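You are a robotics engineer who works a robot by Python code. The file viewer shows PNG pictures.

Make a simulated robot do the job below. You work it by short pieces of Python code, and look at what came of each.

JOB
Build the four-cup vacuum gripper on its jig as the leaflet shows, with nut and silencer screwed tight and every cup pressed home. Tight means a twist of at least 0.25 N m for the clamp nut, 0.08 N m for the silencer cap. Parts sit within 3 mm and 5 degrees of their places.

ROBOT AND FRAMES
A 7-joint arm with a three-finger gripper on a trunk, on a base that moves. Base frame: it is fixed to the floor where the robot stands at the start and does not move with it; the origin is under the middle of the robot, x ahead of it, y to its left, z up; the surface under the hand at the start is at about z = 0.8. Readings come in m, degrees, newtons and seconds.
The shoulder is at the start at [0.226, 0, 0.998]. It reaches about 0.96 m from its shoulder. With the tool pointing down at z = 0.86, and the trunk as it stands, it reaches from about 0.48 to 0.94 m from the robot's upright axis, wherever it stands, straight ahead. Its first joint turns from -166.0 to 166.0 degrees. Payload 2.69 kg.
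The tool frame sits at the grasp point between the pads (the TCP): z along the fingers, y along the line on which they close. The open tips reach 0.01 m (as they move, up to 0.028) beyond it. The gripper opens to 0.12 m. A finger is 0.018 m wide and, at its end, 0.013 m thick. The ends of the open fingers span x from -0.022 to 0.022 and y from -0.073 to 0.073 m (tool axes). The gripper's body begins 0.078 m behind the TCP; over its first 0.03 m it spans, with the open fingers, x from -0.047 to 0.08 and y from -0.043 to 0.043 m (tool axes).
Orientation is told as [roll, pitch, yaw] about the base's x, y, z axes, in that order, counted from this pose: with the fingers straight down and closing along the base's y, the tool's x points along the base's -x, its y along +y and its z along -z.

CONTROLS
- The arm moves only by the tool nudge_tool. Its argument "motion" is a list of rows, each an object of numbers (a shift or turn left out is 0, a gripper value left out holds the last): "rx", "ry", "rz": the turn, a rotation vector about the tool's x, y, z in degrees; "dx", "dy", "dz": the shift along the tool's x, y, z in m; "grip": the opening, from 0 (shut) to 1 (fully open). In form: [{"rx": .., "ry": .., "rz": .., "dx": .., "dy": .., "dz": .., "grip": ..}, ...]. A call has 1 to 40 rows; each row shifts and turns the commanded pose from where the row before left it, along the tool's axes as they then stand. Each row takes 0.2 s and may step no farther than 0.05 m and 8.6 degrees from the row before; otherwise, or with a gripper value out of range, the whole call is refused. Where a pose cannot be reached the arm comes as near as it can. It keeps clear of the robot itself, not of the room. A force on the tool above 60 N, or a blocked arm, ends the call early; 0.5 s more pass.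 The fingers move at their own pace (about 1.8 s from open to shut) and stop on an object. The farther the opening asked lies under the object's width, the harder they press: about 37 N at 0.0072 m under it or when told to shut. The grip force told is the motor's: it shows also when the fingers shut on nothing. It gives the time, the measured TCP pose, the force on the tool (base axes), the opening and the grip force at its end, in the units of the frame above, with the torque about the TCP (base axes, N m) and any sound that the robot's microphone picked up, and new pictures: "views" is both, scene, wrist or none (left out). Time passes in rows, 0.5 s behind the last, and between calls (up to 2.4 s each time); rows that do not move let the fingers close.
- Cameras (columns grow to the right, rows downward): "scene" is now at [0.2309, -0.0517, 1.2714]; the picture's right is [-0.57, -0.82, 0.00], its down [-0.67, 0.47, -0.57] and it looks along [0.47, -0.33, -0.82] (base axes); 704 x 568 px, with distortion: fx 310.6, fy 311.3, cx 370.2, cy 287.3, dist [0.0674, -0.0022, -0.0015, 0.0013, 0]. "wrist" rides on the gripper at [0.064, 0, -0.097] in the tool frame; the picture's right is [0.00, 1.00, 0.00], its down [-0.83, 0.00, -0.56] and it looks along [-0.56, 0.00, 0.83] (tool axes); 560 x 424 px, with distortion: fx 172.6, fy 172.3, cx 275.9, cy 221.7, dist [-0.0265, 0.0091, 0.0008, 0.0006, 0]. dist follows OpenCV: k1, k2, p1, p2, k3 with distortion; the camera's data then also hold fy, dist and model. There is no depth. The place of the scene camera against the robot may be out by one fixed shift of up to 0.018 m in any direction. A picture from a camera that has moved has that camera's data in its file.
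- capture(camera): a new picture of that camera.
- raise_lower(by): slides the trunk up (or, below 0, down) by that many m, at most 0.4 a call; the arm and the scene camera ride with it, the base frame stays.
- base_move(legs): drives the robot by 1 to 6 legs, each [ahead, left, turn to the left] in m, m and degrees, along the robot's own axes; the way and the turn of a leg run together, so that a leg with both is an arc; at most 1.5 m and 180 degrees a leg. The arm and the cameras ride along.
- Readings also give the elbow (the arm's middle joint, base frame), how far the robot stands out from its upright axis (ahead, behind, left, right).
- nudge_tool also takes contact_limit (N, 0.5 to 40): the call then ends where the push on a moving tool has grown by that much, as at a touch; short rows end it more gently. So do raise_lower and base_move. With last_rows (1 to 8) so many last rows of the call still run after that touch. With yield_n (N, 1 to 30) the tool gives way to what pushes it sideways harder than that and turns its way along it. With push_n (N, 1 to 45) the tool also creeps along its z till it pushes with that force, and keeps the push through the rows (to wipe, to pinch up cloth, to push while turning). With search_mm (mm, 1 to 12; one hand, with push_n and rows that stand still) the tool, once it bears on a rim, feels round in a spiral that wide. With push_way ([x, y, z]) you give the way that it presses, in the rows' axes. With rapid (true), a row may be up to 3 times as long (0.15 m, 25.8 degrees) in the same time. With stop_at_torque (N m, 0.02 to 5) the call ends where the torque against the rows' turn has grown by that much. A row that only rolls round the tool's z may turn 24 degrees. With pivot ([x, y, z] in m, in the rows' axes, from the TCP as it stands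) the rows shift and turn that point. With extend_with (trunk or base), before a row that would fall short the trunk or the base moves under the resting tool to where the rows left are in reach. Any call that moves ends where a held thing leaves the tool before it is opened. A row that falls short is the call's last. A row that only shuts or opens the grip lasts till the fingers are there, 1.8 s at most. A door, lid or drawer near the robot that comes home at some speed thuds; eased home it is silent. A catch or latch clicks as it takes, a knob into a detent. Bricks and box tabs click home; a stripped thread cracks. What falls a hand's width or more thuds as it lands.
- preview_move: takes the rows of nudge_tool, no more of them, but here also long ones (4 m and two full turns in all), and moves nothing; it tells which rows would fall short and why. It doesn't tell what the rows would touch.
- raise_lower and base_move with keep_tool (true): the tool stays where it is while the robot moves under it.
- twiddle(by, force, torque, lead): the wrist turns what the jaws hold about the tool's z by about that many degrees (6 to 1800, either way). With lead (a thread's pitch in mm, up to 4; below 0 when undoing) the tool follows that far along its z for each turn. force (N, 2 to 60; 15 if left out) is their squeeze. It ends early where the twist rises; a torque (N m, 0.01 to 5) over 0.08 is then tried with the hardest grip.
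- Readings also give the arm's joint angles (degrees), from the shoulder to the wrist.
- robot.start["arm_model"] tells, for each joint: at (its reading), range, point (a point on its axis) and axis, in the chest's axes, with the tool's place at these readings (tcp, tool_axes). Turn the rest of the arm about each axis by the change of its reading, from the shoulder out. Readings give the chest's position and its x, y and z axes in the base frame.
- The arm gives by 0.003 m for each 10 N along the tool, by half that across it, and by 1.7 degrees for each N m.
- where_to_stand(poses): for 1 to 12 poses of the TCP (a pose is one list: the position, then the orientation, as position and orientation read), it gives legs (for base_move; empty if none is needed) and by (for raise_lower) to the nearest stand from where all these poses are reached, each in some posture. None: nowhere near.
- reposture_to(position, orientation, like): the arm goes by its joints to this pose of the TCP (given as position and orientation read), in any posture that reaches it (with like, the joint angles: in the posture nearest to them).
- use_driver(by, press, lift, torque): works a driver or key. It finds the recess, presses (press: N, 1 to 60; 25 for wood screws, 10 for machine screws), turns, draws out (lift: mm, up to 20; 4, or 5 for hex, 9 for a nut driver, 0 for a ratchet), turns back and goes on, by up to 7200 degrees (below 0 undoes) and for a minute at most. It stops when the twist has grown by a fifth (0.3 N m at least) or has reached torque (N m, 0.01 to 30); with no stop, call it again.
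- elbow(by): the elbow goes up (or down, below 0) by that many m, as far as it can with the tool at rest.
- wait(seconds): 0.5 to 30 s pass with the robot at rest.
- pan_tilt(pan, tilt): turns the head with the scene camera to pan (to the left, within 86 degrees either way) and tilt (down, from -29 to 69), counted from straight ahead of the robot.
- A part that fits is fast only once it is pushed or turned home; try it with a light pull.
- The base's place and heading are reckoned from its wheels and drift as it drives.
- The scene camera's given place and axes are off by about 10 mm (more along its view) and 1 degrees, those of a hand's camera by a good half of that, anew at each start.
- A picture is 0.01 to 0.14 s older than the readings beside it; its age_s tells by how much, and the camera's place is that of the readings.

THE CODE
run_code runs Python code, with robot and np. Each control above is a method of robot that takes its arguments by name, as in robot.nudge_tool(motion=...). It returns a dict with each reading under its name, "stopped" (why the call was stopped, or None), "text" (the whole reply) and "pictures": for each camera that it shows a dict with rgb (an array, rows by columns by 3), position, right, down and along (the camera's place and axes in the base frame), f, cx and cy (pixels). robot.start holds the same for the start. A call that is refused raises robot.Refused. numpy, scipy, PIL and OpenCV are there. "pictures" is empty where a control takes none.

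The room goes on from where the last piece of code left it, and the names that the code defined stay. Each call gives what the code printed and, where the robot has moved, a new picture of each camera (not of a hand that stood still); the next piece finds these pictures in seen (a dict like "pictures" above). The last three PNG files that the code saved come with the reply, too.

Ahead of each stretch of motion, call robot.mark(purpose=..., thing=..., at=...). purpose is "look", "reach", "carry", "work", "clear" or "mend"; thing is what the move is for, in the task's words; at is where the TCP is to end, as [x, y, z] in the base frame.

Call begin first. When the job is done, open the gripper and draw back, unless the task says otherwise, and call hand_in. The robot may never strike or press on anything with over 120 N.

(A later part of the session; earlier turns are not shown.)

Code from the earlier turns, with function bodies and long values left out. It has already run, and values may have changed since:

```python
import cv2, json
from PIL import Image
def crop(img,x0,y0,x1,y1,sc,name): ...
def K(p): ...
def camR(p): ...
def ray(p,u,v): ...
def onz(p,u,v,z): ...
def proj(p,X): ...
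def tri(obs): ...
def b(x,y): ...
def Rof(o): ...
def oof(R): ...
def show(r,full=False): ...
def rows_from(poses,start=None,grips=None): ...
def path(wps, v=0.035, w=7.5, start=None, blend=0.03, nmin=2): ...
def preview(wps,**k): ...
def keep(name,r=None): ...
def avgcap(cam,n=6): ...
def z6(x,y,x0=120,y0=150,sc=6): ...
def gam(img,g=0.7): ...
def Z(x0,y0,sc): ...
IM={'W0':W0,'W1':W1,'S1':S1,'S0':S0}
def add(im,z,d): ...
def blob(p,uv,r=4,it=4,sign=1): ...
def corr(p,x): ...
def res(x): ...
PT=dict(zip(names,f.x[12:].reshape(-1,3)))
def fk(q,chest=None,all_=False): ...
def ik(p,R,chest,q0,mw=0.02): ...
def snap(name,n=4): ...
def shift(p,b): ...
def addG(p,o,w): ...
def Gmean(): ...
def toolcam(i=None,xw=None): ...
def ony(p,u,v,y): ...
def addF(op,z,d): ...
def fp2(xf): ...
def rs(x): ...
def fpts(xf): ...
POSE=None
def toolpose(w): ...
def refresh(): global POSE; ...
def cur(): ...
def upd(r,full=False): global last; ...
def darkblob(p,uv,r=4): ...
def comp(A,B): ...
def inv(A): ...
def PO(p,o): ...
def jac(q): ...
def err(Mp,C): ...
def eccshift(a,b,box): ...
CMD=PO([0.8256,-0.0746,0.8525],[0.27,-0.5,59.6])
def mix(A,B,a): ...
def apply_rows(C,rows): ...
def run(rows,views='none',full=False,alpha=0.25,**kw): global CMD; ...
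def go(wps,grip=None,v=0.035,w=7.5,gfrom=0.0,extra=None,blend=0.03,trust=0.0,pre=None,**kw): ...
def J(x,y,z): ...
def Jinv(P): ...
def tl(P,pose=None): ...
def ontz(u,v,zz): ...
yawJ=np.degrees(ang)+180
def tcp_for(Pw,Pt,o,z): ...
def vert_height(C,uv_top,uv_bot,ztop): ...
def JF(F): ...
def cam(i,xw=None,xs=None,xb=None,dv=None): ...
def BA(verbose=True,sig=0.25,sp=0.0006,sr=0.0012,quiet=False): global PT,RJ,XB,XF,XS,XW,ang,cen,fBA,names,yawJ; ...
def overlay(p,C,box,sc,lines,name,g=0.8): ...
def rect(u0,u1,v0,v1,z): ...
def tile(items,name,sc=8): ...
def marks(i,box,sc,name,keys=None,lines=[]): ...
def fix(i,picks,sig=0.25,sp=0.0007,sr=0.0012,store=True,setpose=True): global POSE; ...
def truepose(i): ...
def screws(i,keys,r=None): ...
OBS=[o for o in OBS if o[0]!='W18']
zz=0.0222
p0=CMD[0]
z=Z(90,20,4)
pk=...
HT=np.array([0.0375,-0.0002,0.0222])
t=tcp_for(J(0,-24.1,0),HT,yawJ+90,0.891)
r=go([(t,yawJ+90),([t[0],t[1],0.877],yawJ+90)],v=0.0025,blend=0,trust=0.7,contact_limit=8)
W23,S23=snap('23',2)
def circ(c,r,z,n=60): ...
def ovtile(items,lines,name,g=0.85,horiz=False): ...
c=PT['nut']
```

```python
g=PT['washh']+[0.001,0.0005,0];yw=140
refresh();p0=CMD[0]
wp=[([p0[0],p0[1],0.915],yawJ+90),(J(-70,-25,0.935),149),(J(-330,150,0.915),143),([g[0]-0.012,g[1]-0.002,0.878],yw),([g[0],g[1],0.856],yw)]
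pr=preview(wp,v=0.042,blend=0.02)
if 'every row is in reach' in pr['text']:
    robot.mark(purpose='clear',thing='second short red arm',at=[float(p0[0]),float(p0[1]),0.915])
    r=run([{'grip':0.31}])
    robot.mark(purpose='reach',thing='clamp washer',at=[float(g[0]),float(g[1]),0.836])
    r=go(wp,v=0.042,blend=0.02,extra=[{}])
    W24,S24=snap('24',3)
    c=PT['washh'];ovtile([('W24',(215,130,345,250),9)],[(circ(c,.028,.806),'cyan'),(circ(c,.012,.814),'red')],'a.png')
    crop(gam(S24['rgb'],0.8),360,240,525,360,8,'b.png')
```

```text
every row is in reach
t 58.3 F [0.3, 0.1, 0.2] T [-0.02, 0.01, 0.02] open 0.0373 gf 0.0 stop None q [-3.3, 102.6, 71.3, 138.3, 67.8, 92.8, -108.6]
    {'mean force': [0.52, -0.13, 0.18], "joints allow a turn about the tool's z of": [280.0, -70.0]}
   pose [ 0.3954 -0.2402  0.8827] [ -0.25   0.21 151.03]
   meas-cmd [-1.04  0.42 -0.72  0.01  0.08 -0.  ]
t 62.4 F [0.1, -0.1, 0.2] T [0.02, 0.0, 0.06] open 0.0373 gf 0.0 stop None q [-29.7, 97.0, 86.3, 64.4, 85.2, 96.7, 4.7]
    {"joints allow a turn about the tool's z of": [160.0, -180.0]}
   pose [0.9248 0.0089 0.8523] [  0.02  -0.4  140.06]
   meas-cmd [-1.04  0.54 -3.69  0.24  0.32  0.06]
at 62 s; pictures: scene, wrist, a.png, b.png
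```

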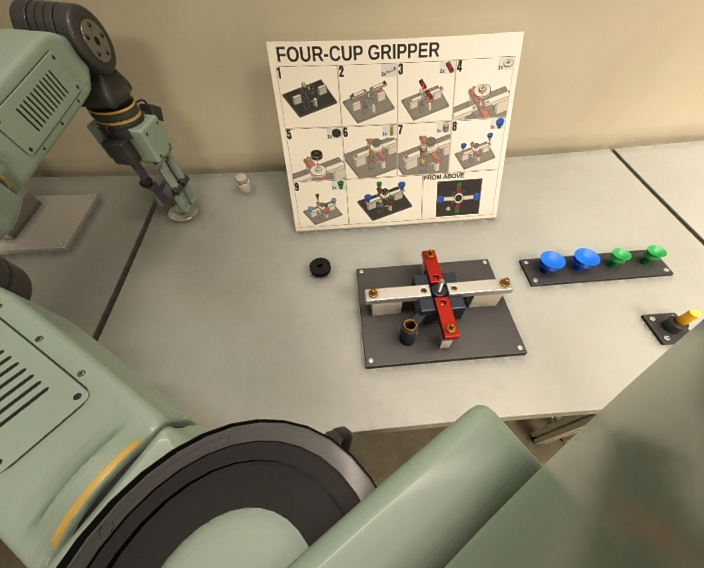

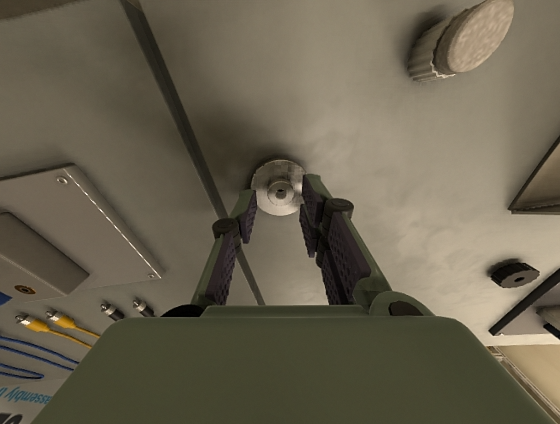

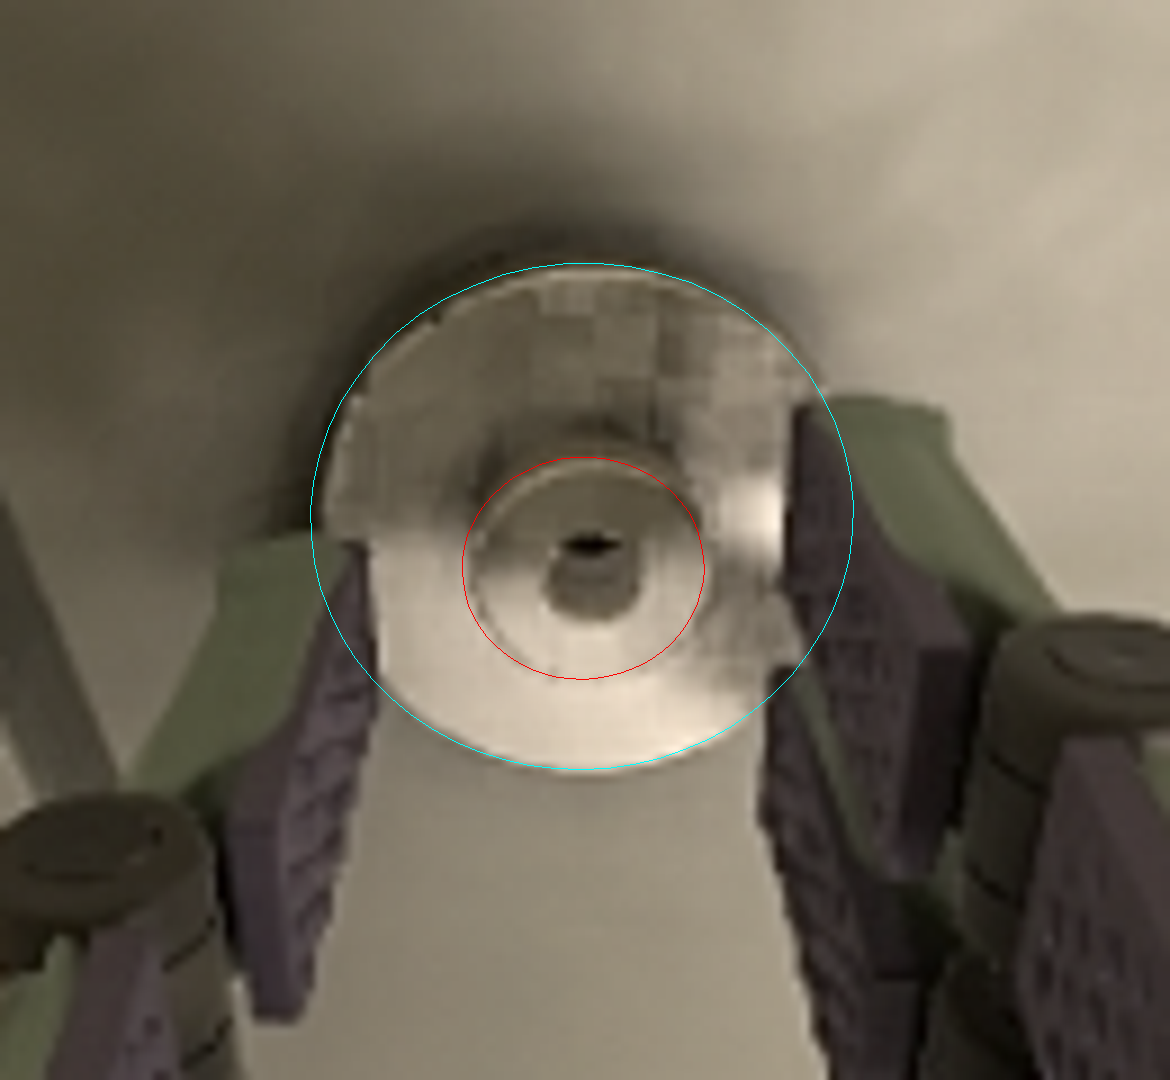

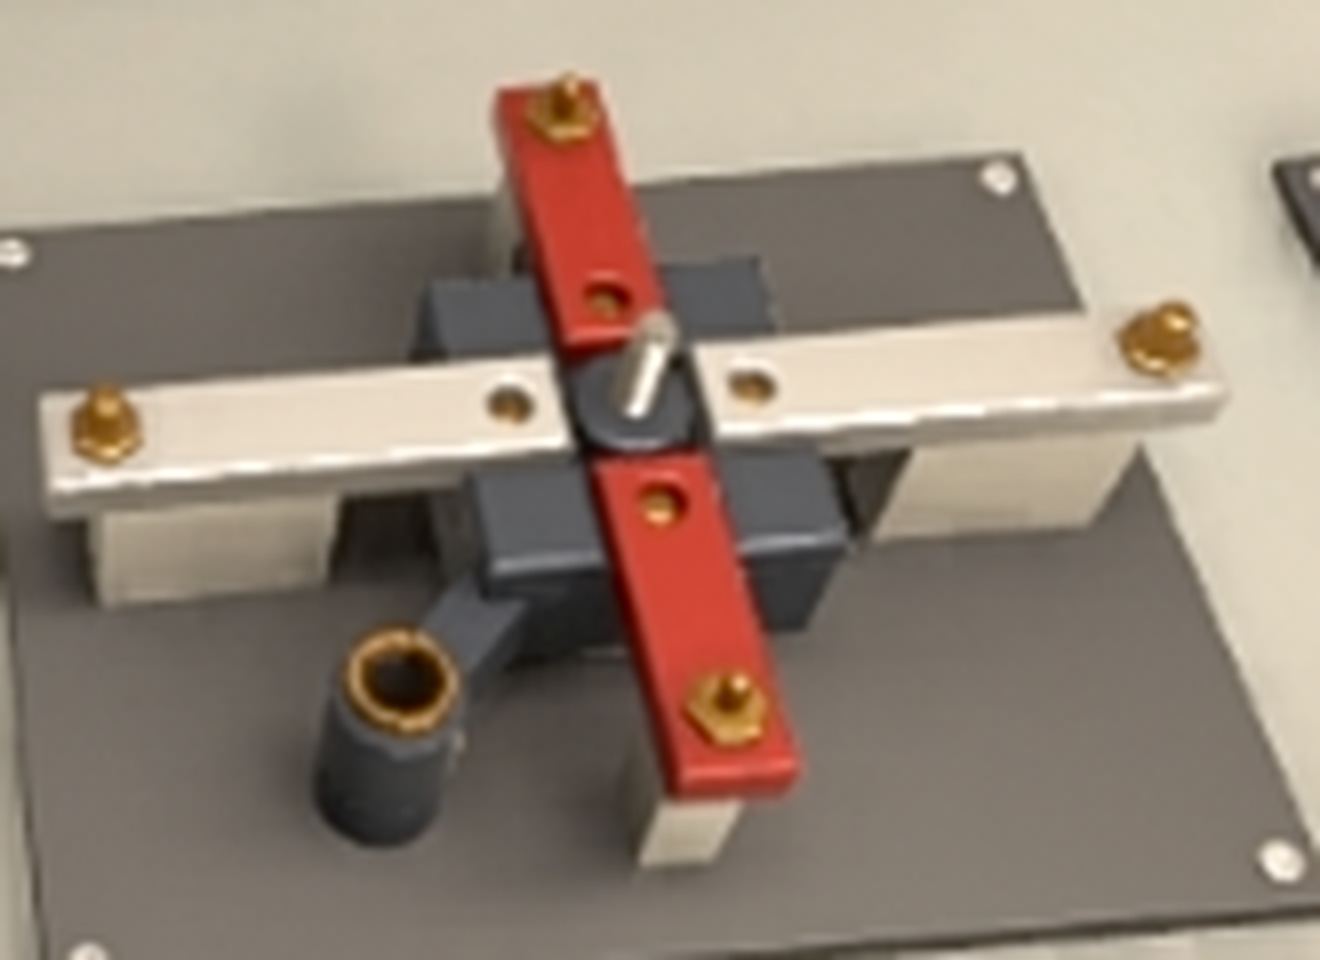

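```python
add('S24',Z(360,240,8),dict(Fb=(571,83),Nb=(734,686),Lb=(106,392),Rb=(1178,317),stud=(657,330),port=(402,678),sFR=(998,178),sNR=(1281,860)))
add('W19',Z(215,150,7),dict(Fb=(446,345)));add('W23',Z(190,30,6),dict(Nb=(535,1145),pinF=(536,235),pinL=(311,523),pinR=(755,522),pinN=(533,750),stud=(536,530),port=(137,978)))
z=Z(215,130,9);g=onz(cam('W24'),*z(593,574),0.814);print(g,tl(g))
r=go([([g[0],g[1],0.8355],yw)],v=0.006,trust=0.85,contact_limit=5)
if not r['stopped']: r=run([{'grip':0.10},{}])
W25,S25=snap('25',3)
crop(gam(W25['rgb'],0.8),215,135,345,255,9,'a.png')
```

```text
[0.9241 0.0071 0.814 ] [0.0009 0.0017 0.0383]
t 63.9 F [-0.5, -0.4, 1.9] T [0.03, 0.02, 0.0] open 0.0373 gf 0.0 stop None q [-30.2, 95.8, 86.9, 65.9, 86.0, 95.0, 4.4]
    {"joints allow a turn about the tool's z of": [160.0, -180.0]}
   pose [0.925  0.0052 0.8361] [  0.04   0.28 139.66]
   meas-cmd [ 0.19 -1.5  -1.79 -0.07  0.01 -0.3 ]
t 65.3 F [-0.2, 0.9, 2.4] T [-0.01, 0.09, -0.02] open 0.0224 gf 33.6 stop None q [-30.2, 95.8, 86.9, 65.8, 86.0, 95.0, 4.0]
    {'mean force': [0.02, 0.17, 2.02], "joints allow a turn about the tool's z of": [160.0, -180.0]}
   pose [0.9261 0.0057 0.836 ] [ -0.02   0.26 140.06]
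   meas-cmd [ 1.21 -0.65 -1.42  0.02 -0.01  0.17]
at 65 s; pictures: scene, wrist, a.png
```

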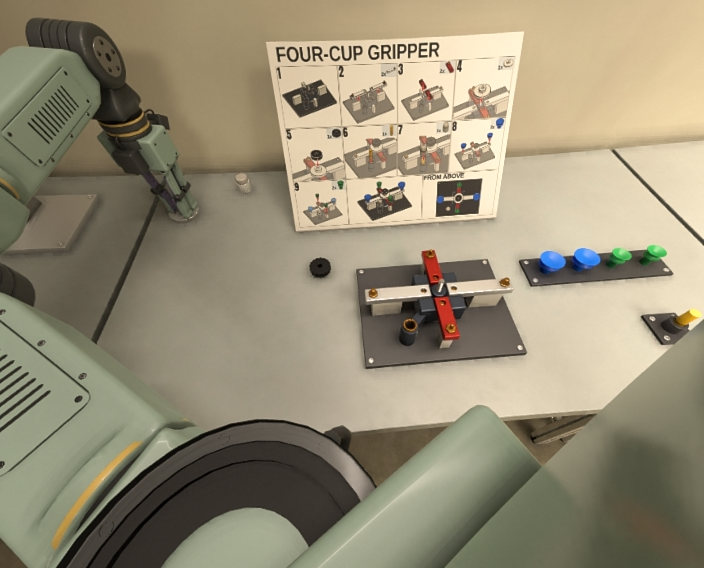

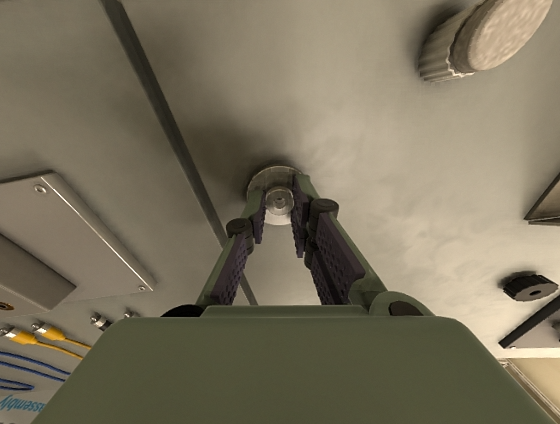

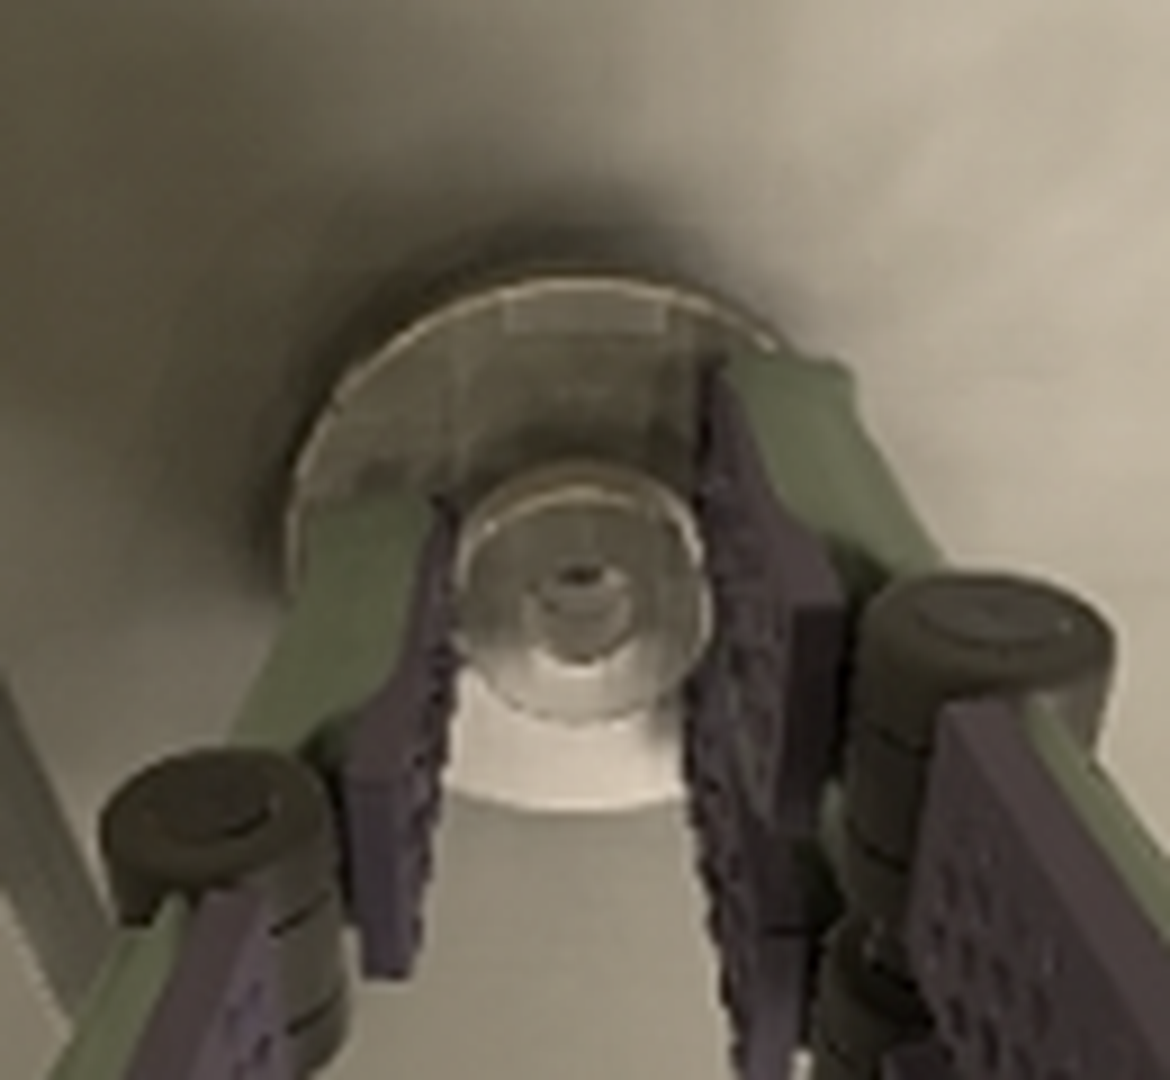

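```python
z=Z(215,135,9)
def fitcirc(P):
    P=np.array(P)[:,:2];A=np.c_[2*P,np.ones(len(P))];x=np.linalg.lstsq(A,(P**2).sum(1),rcond=None)[0];return x[:2],np.sqrt(x[2]+x[0]**2+x[1]**2)
for zz in(0.0283,):
    c_,r_=fitcirc([ontz(*z(*xy),zz) for xy in[(580,277),(570,812),(286,540),(338,398),(450,793),(685,793),(775,343),(440,308)]]);print(c_*1e3,r_*1e3)
for zz in(0.020,0.0215,0.023):
    c_,r_=fitcirc([ontz(*z(*xy),zz) for xy in[(585,485),(575,723),(456,605),(713,605),(490,520),(678,522)]]);print(zz,c_*1e3,r_*1e3,ontz(*z(580,610),zz)*1e3)
```

```text
[0.8748 0.1512] 27.557182924333578
0.02 [1.3615 0.4888] 11.713867171769467 [ 1.2911  0.1758 20.    ]
0.0215 [0.5876 0.5197] 11.855613712344734 [ 0.5163  0.2029 21.5   ]
0.023 [-0.1863  0.5506] 11.99736025292 [-0.2584  0.23   23.    ]
at 65 s; pictures: none, as the robot has not moved
```

```python
HT=np.array([0.0003,0.0004,0.036])
t=tcp_for(J(0,0,0),HT,yawJ+90,0.927)
robot.mark(purpose='carry',thing='clamp washer',at=[float(t[0]),float(t[1]),0.897])
CMD=mix(CMD,POSE,0.5);p0=CMD[0]
r=go([([p0[0]-0.003,p0[1],0.86],140),(J(-340,160,0.915),143),(J(-110,25,0.947),149),(J(-15,2,0.942),yawJ+90),(t,yawJ+90)],v=0.04,blend=0.02,extra=[{}])
W26,S26=snap('26',3)
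print(Jinv(POSE[0]+POSE[1]@HT))
PT['Fb']=tri([(cam(i),*uv) for i,k,uv in OBS if k=='Fb'])[0];PT['Nb']=tri([(cam(i),*uv) for i,k,uv in OBS if k=='Nb'])[0];print(Jinv(PT['Fb']),Jinv(PT['Nb']))
marks('W26',(140,60,420,290),5,'a.png',keys=['Fb','Lb','Rb','sFL','sFR','sNL','sNR','pinF','port'])
crop(gam(S26['rgb'],0.8),395,230,495,330,10,'b.png')
```

```text
t 69.3 F [-0.6, 0.3, -1.0] T [-0.01, 0.02, -0.01] open 0.0224 gf 33.3 stop None q [-7.4, 109.1, 70.6, 127.5, 62.9, 92.6, -94.9]
    {"joints allow a turn about the tool's z of": [270.0, -80.0]}
   pose [ 0.449  -0.2657  0.9265] [  0.24  -0.38 150.78]
   meas-cmd [-0.26  2.56 -0.51 -0.03  0.45 -0.23]
[ -2.   -1.7 890.5]
[  0.5  70.5 871.6] [  0.1 -71.  870.3]
at 69 s; pictures: scene, wrist, a.png, b.png
```

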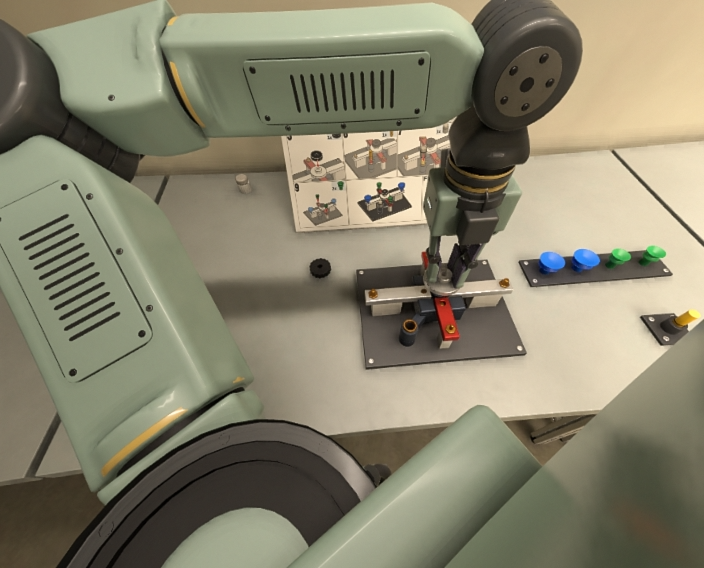

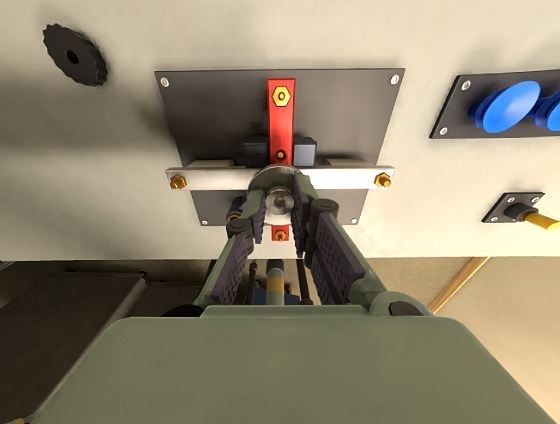

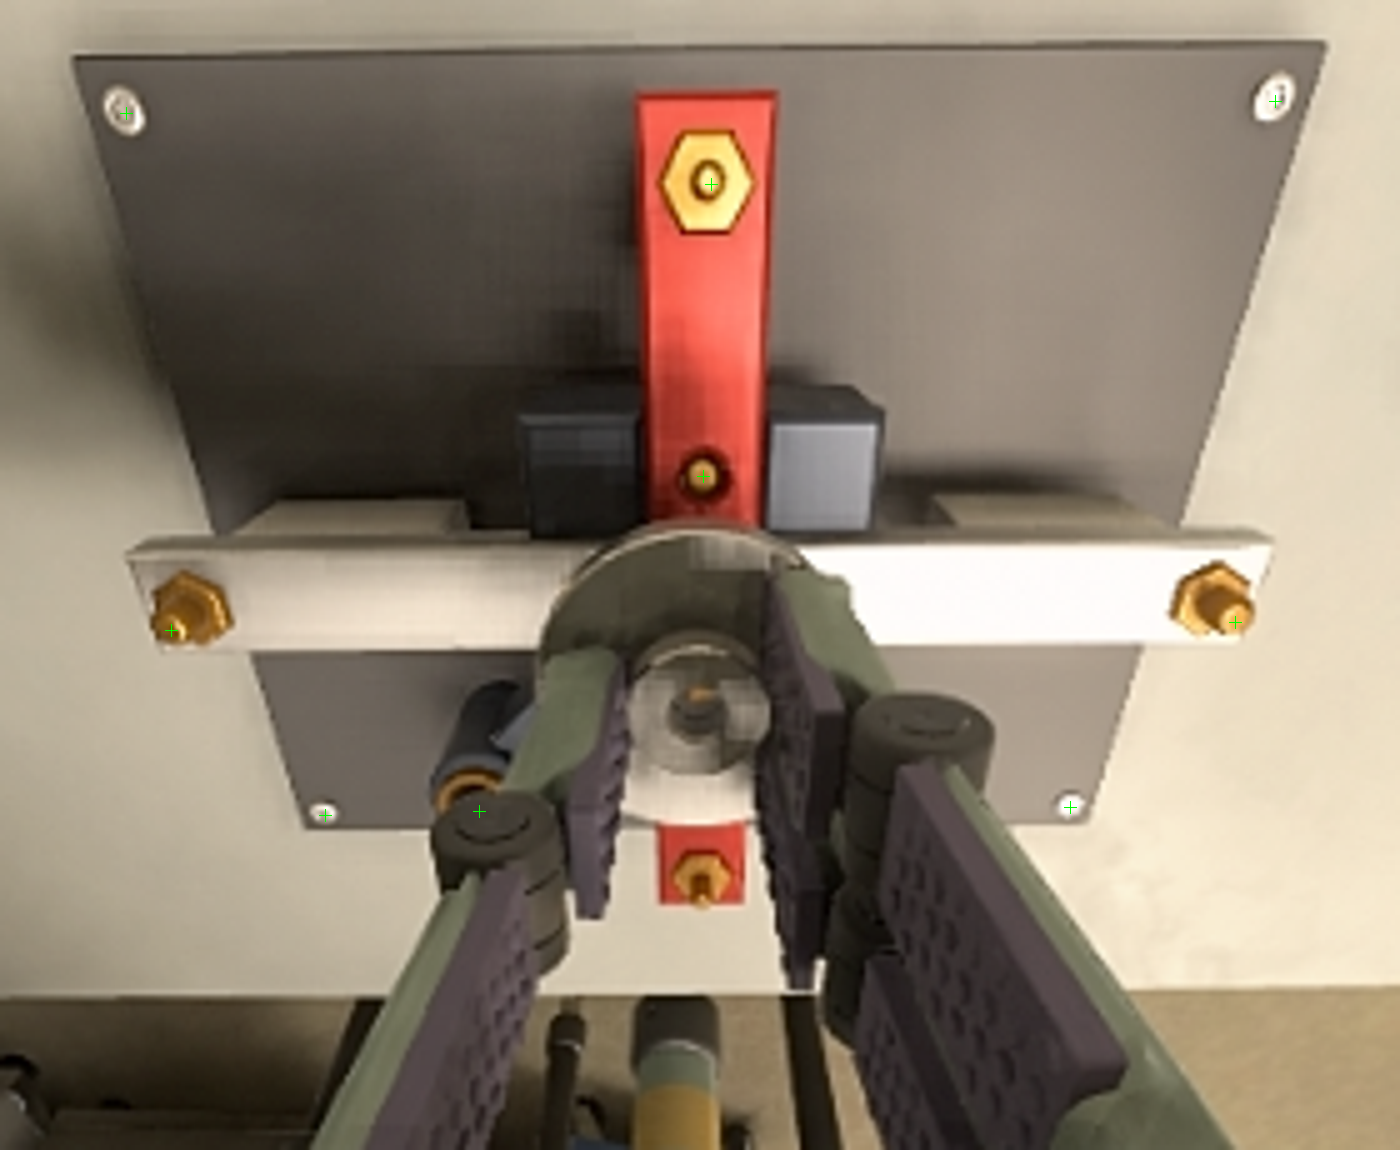

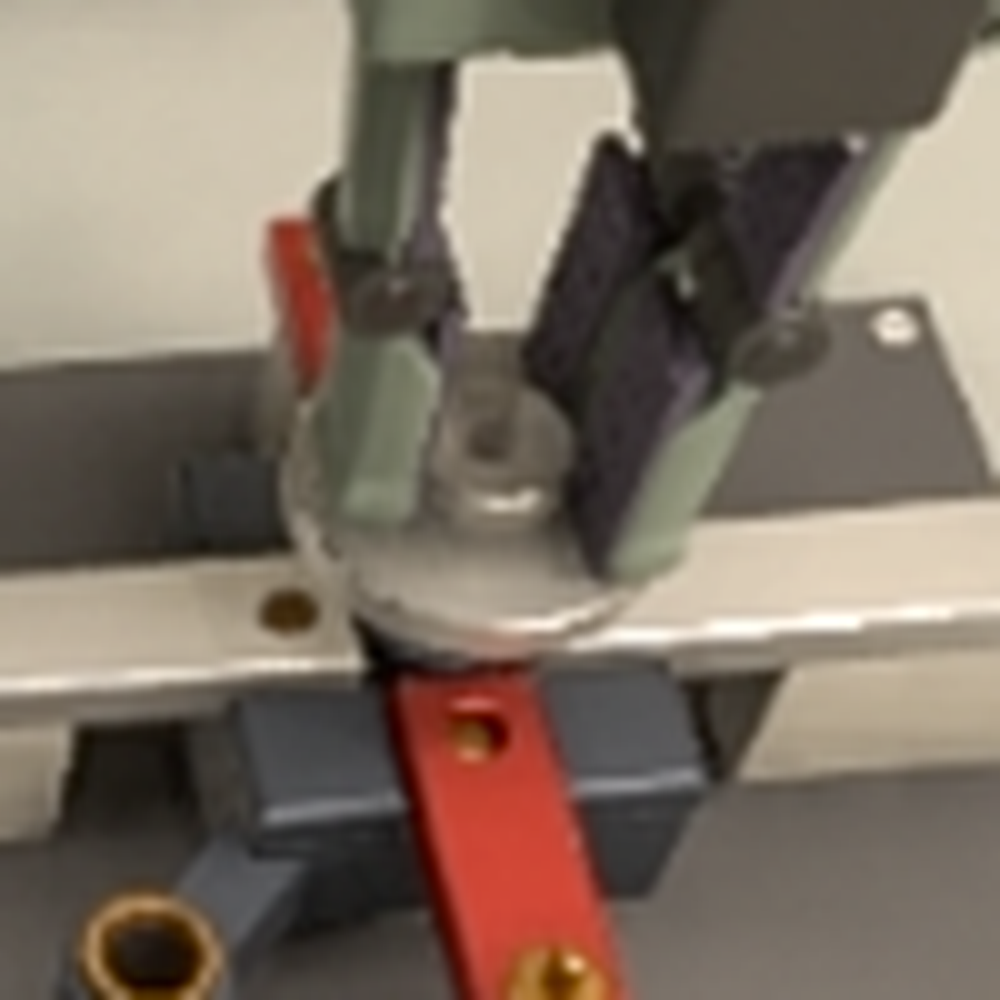

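```python
z=Z(140,60,5)
fix('W26',dict(sFL=z(124,110),sFR=z(1274,97),sNL=z(323,813),sNR=z(1070,805),pinF=z(703,475),Lb=z(170,630),Rb=z(1235,620)));add('W26',z,dict(Fb=(708,179),Nb=(702,898)))
print(Jinv(POSE[0]+POSE[1]@HT),oof(POSE[1]),Jinv(CMD[0]+CMD[1]@HT),oof(CMD[1]))
t=tcp_for(J(0,0,0),HT,yawJ+90,0.921)
r=go([(t,yawJ+90)],v=0.003,trust=0.85,extra=[{}])
W27,S27=snap('27',3)
print(Jinv(POSE[0]+POSE[1]@HT))
marks('W27',(140,60,420,290),5,'a.png',keys=['Fb','Lb','Rb','sFL','sFR','sNL','sNR','pinF','port'])
```

```text
fix W26 [-0.35  0.03  0.09] [-0.    0.07 -0.02] res {'sFL': [-0.1, 0.1], 'sFR': [0.2, 0.3], 'sNL': [0.4, 0.2], 'sNR': [-0.1, 0.1], 'pinF': [-0.1, -0.2], 'Lb': [-0.1, -0.4], 'Rb': [0.0, -0.1]}
[ -1.7  -2.2 890.6] [  0.2804  -0.4349 150.7577] [ -0.5  -0.4 890.9] [  0.0608  -0.0939 150.954 ]
t 70.7 F [0.2, -0.5, -0.5] T [0.02, 0.01, -0.02] open 0.0224 gf 33.9 stop None q [-6.7, 109.3, 71.7, 127.6, 63.8, 92.1, -95.3]
    {"joints allow a turn about the tool's z of": [270.0, -80.0]}
   pose [ 0.4497 -0.2686  0.9216] [ -0.31   0.18 150.67]
   meas-cmd [-0.14  1.37  0.38  0.16  0.04 -0.51]
[ -0.2   0.6 885.6]
at 71 s; pictures: scene, wrist, a.png
```

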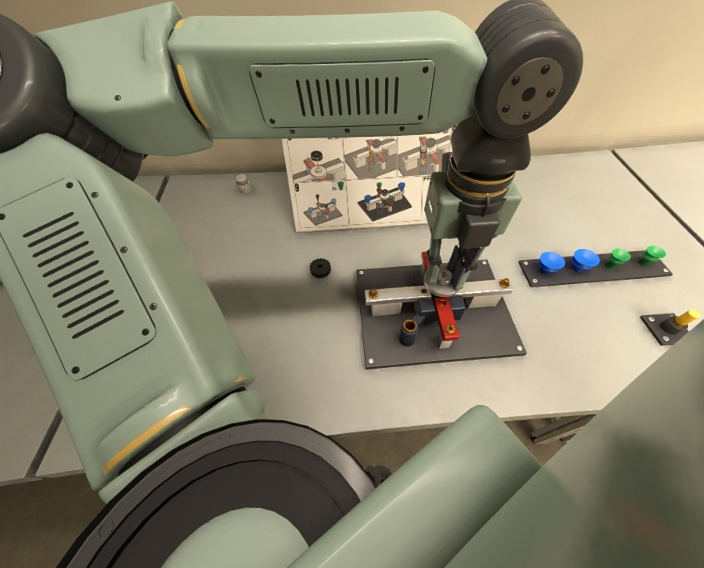

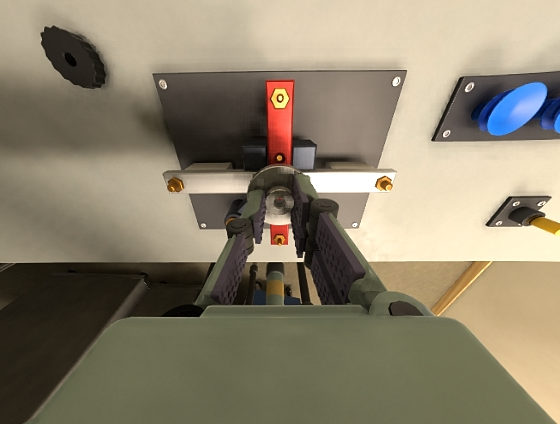

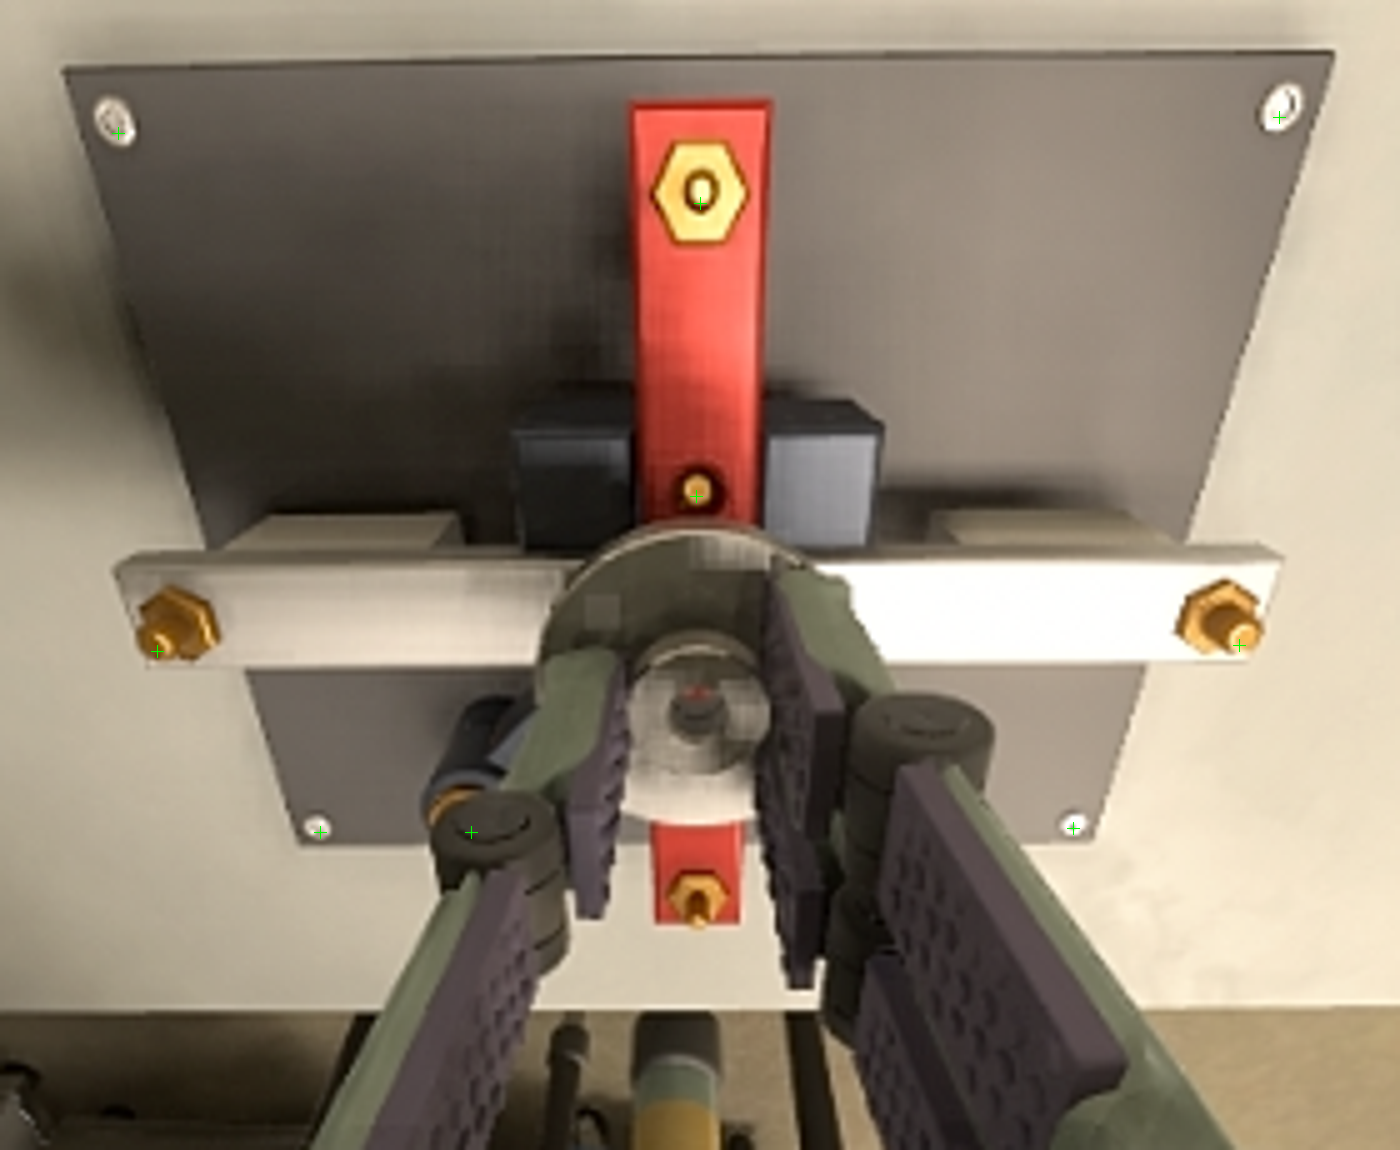

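```python
def gray(p):
    if '_g' not in p: p['_g']=cv2.cvtColor(p['rgb'],cv2.COLOR_RGB2GRAY).astype(np.float32)
    return p['_g']
def rays(C,uv):
    x=cv2.undistortPointsIter(np.array(uv,float).reshape(-1,1,2),K(C),np.array(C['dist'],float),None,None,(3,20,1e-9))[:,0]
    return np.c_[x,np.ones(len(x))]@camR(C).T
def match(i,k,nref=3,rad=0.0075,srch=4):
    C=cam(i);P=PT[k];uv=proj(C,P)[0];H,Wd=gray(IM[i]).shape
    if (P-C['position'])@C['along']<0.03: return None
    h=int(np.clip(np.ceil(rad*C['f']/((P-C['position'])@C['along'])),4,9))
    u0,v0=int(round(uv[0])),int(round(uv[1]))
    if not(h+srch<u0<Wd-h-srch-1 and h+srch<v0<(H if i[0]=='S' else 305)-h-srch-1): return None
    d0=P-C['position'];d0/=np.linalg.norm(d0); refs=[]
    for j,kk,uvr in OBS:
        if kk==k and j!=i and j[0]==i[0]:
            d=P-cam(j)['position'];n=np.linalg.norm(d);refs.append((np.linalg.norm(d/n-d0)+0.3*abs(np.log(n/np.linalg.norm(P-C['position']))),j,uvr))
    out=[]
    for dist_,j,uvr in sorted(refs,key=lambda x:x[0])[:nref]:
        if dist_>0.6: continue
        Cr=cam(j);up=4;gs=np.arange(-h*up,h*up+1)/up;U,V=np.meshgrid(uv[0]+gs,uv[1]+gs);D=rays(C,np.c_[U.ravel(),V.ravel()])
        X=C['position']+D*((P[2]-C['position'][2])/D[:,2])[:,None];q=proj(Cr,X)+(uvr-proj(Cr,P)[0])
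        T=cv2.remap(gray(IM[j]),q[:,0].reshape(U.shape).astype(np.float32),q[:,1].reshape(U.shape).astype(np.float32),cv2.INTER_CUBIC)
        gs2=np.arange(-(h+srch)*up,(h+srch)*up+1)/up;U2,V2=np.meshgrid(uv[0]+gs2,uv[1]+gs2)
        I=cv2.remap(gray(IM[i]),U2.astype(np.float32),V2.astype(np.float32),cv2.INTER_CUBIC)
        m=cv2.matchTemplate(I,T,cv2.TM_CCOEFF_NORMED);y,x=np.unravel_index(m.argmax(),m.shape)
        if m.max()>0.78 and 0<x<m.shape[1]-1 and 0<y<m.shape[0]-1:
            dx=.5*(m[y,x-1]-m[y,x+1])/(m[y,x-1]-2*m[y,x]+m[y,x+1]);dy=.5*(m[y-1,x]-m[y+1,x])/(m[y-1,x]-2*m[y,x]+m[y+1,x])
            out.append((uv+(np.array([x+dx,y+dy])/up-srch),1/(0.05+dist_)/(1.02-m.max())))
    if not out: return None
    return np.average([o[0] for o in out],0,[o[1] for o in out])
JK=['sFL','sFR','sNL','sNR','cFL','cNL','cNR','yFL','yNL','yNR','Lb','Rb','Fb','Nb','pinF','pinL','pinR','pinN']
def autofix(i,keys=None,store=False,**kw):
    pk={k:match(i,k) for k in (keys or JK) if k in PT};pk={k:v for k,v in pk.items() if v is not None}
    if len(pk)<3: print('autofix: too few',list(pk)); return None
    return fix(i,pk,store=store,**kw)
PT['Fb']=tri([(cam(i),*uv) for i,k,uv in OBS if k=='Fb'])[0];PT['Nb']=tri([(cam(i),*uv) for i,k,uv in OBS if k=='Nb'])[0];print(Jinv(PT['Fb']),Jinv(PT['Nb']))
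autofix('W27',store=True)
print(Jinv(POSE[0]+POSE[1]@HT),oof(POSE[1]),Jinv(CMD[0]+CMD[1]@HT),oof(CMD[1]))
```

```text
[  0.4  70.6 871.6] [  0.1 -70.8 869.9]
fix W27 [-1.03  0.99 -0.04] [-0.02  0.11  0.03] res {'sFL': [0.0, 0.2], 'sFR': [-0.0, 0.1], 'sNL': [0.4, 0.0], 'sNR': [0.0, -0.1], 'cFL': [0.1, -0.0], 'cNL': [-0.1, 0.1], 'yFL': [0.2, -0.0], 'yNL': [-0.1, 0.0], 'Lb': [-0.1, -0.4], 'Rb': [0.0, -0.1], 'Fb': [-0.0, 0.1], 'Nb': [-0.0, 0.4], 'pinF': [-0.1, -0.1]}
[ -0.3  -0.9 885.6] [ -0.2333   0.0871 150.7017] [  0.7   1.3 885.3] [ -0.2154   0.262  151.0516]
at 71 s; pictures: none, as the robot has not moved
```

```python
def deltas(ds,**kw):
    R=CMD[1];rows=[]
    for d in ds:
        e=R.T@np.array(d,float);rows.append(dict(dx=float(e[0]),dy=float(e[1]),dz=float(e[2])))
    return run(rows+kw.pop('extra',[]),**kw)
def offs(target,HT):
    e=np.array(target)-(POSE[0]+POSE[1]@HT);e[2]=0;return e
e=offs(J(0,0,0),HT)*0.9
r=deltas([e+[0,0,-0.001]]+[[0,0,-0.002]]*3+[[0,0,-0.003]]*4+[[0,0,-0.002]]*6,contact_limit=7)
W28,S28=snap('28',3);autofix('W28')
print(JF(r['ft_force']),Jinv(POSE[0]+POSE[1]@HT),POSE[0])
crop(gam(W28['rgb'],0.8),215,135,345,255,9,'a.png')
crop(gam(S28['rgb'],0.8),395,240,495,330,10,'b.png')
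```

```text
t 73.9 F [0.0, -0.5, 0.3] T [-0.04, 0.04, -0.01] open 0.0224 gf 34.3 stop stopped in row 14: the force on the tool changed by as much as was asked; the commanded pose now lies on the row's line, as far along as the tool got q [-6.6, 108.2, 74.9, 129.1, 66.7, 89.9, -95.7]
    {"joints allow a turn about the tool's z of": [270.0, -80.0], 'stopped in row 14': "the force on the tool changed by as much as was asked; the commanded pose now lies on the row's line, as far along as the tool got"}
   pose [ 0.449  -0.2705  0.8973] [ -0.15   0.29 150.77]
fix W28 [0.28 1.42 0.01] [ 0.09  0.1  -0.05] res {'sFL': [0.0, 0.1], 'sFR': [0.0, 0.1], 'sNL': [0.3, -0.0], 'sNR': [0.0, 0.1], 'cFL': [-0.1, -0.0], 'cNL': [-0.2, -0.1], 'yFL': [0.0, 0.1], 'yNL': [-0.0, 0.0], 'Lb': [-0.4, -0.7], 'Rb': [0.2, -0.2], 'Fb': [-0.0, -0.0], 'Nb': [0.0, 1.2]}
[0.4 0.2 0.3] [  0.5   0.3 861.4] [ 0.4491 -0.2689  0.8974]
at 74 s; pictures: scene, wrist, a.png, b.png
```

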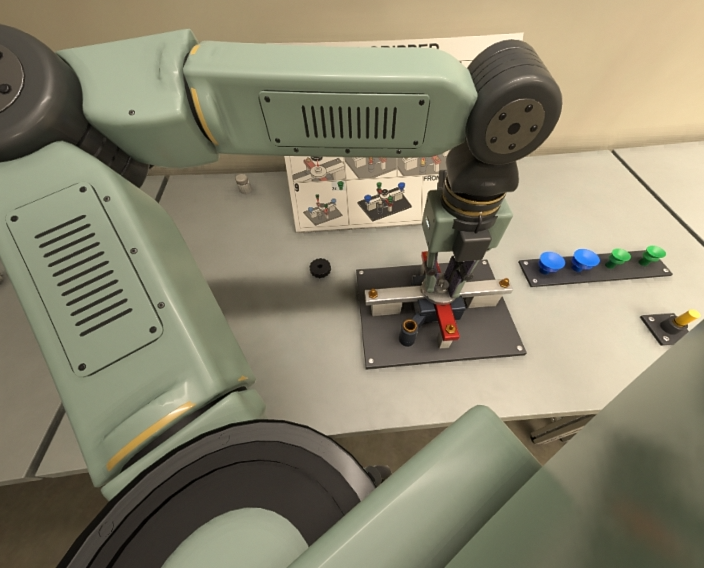

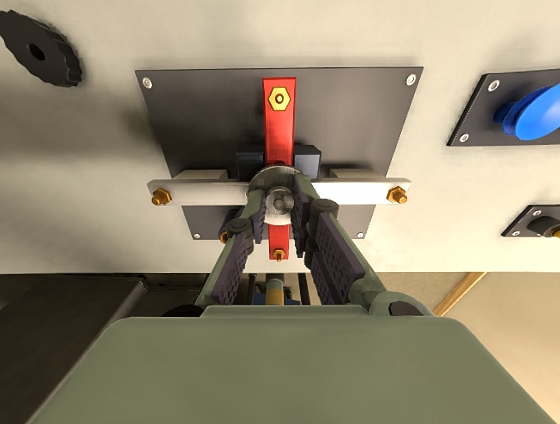

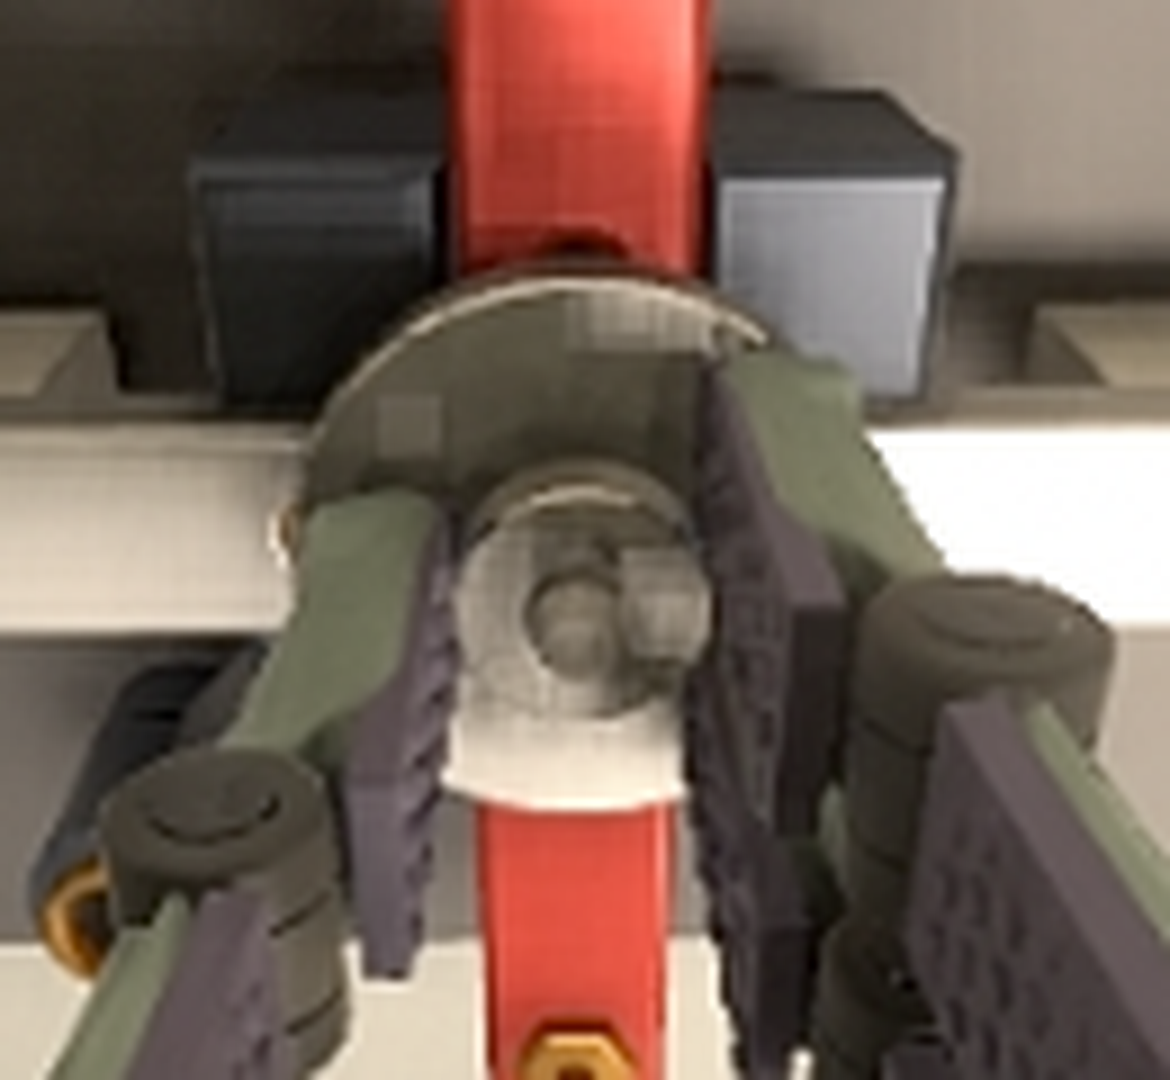

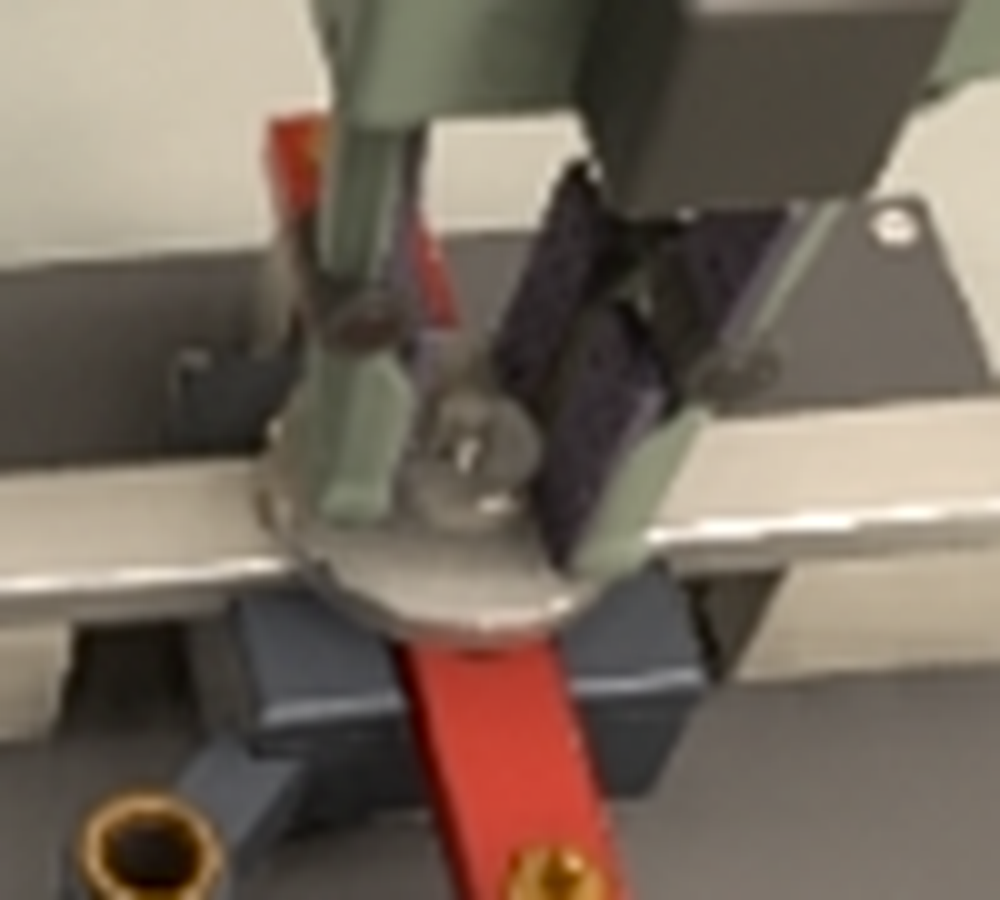

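```python
g=PT['nut'];yw=205
CMD=POSE;p0=CMD[0]
wp=[([p0[0],p0[1],0.925],yawJ+90),(J(-60,35,0.935),168),(J(-160,88,0.90),195),([g[0],g[1],0.858],yw)]
pr=preview(wp,v=0.035,blend=0.02)
if 'every row is in reach' in pr['text']:
    robot.mark(purpose='clear',thing='clamp washer',at=[float(p0[0]),float(p0[1]),0.925])
    r=run([{'grip':0.31}])
    robot.mark(purpose='reach',thing='clamp nut',at=[float(g[0]),float(g[1]),0.832])
    r=go(wp,v=0.035,blend=0.02,extra=[{}],grip=0.46,gfrom=0.3)
    W29,S29=snap('29',3)
    c=PT['nut'];ovtile([('W29',(215,130,345,250),9)],[(circ(c,.0195,.814),'cyan'),(circ(c,.005,.814),'red')],'a.png',0.6)
    crop(gam(S29['rgb'],0.8),395,240,495,330,10,'b.png')
```

```text
every row is in reach
t 74.7 F [-0.8, 0.3, 1.2] T [-0.04, 0.06, 0.01] open 0.0373 gf 0.0 stop None q [-6.6, 108.2, 74.9, 129.1, 66.7, 89.9, -95.7]
    {'mean force': [0.31, -0.11, 0.84], "joints allow a turn about the tool's z of": [270.0, -80.0]}
   pose [ 0.4489 -0.2705  0.8975] [ -0.12   0.26 150.76]
   meas-cmd [-0.2  -1.62  0.08 -0.1  -0.06  0.04]
t 77.3 F [-0.3, 0.4, 0.5] T [0.02, 0.07, 0.01] open 0.0551 gf 0.0 stop None q [-34.7, 104.8, 82.9, 122.9, 73.6, 87.9, -114.3]
    {"joints allow a turn about the tool's z of": [290.0, -60.0]}
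   pose [ 0.6336 -0.1505  0.8577] [  -0.21   -0.06 -154.53]
   meas-cmd [ 0.77  1.48 -0.27  0.17  0.14  0.47]
at 77 s; pictures: scene, wrist, a.png, b.png
```

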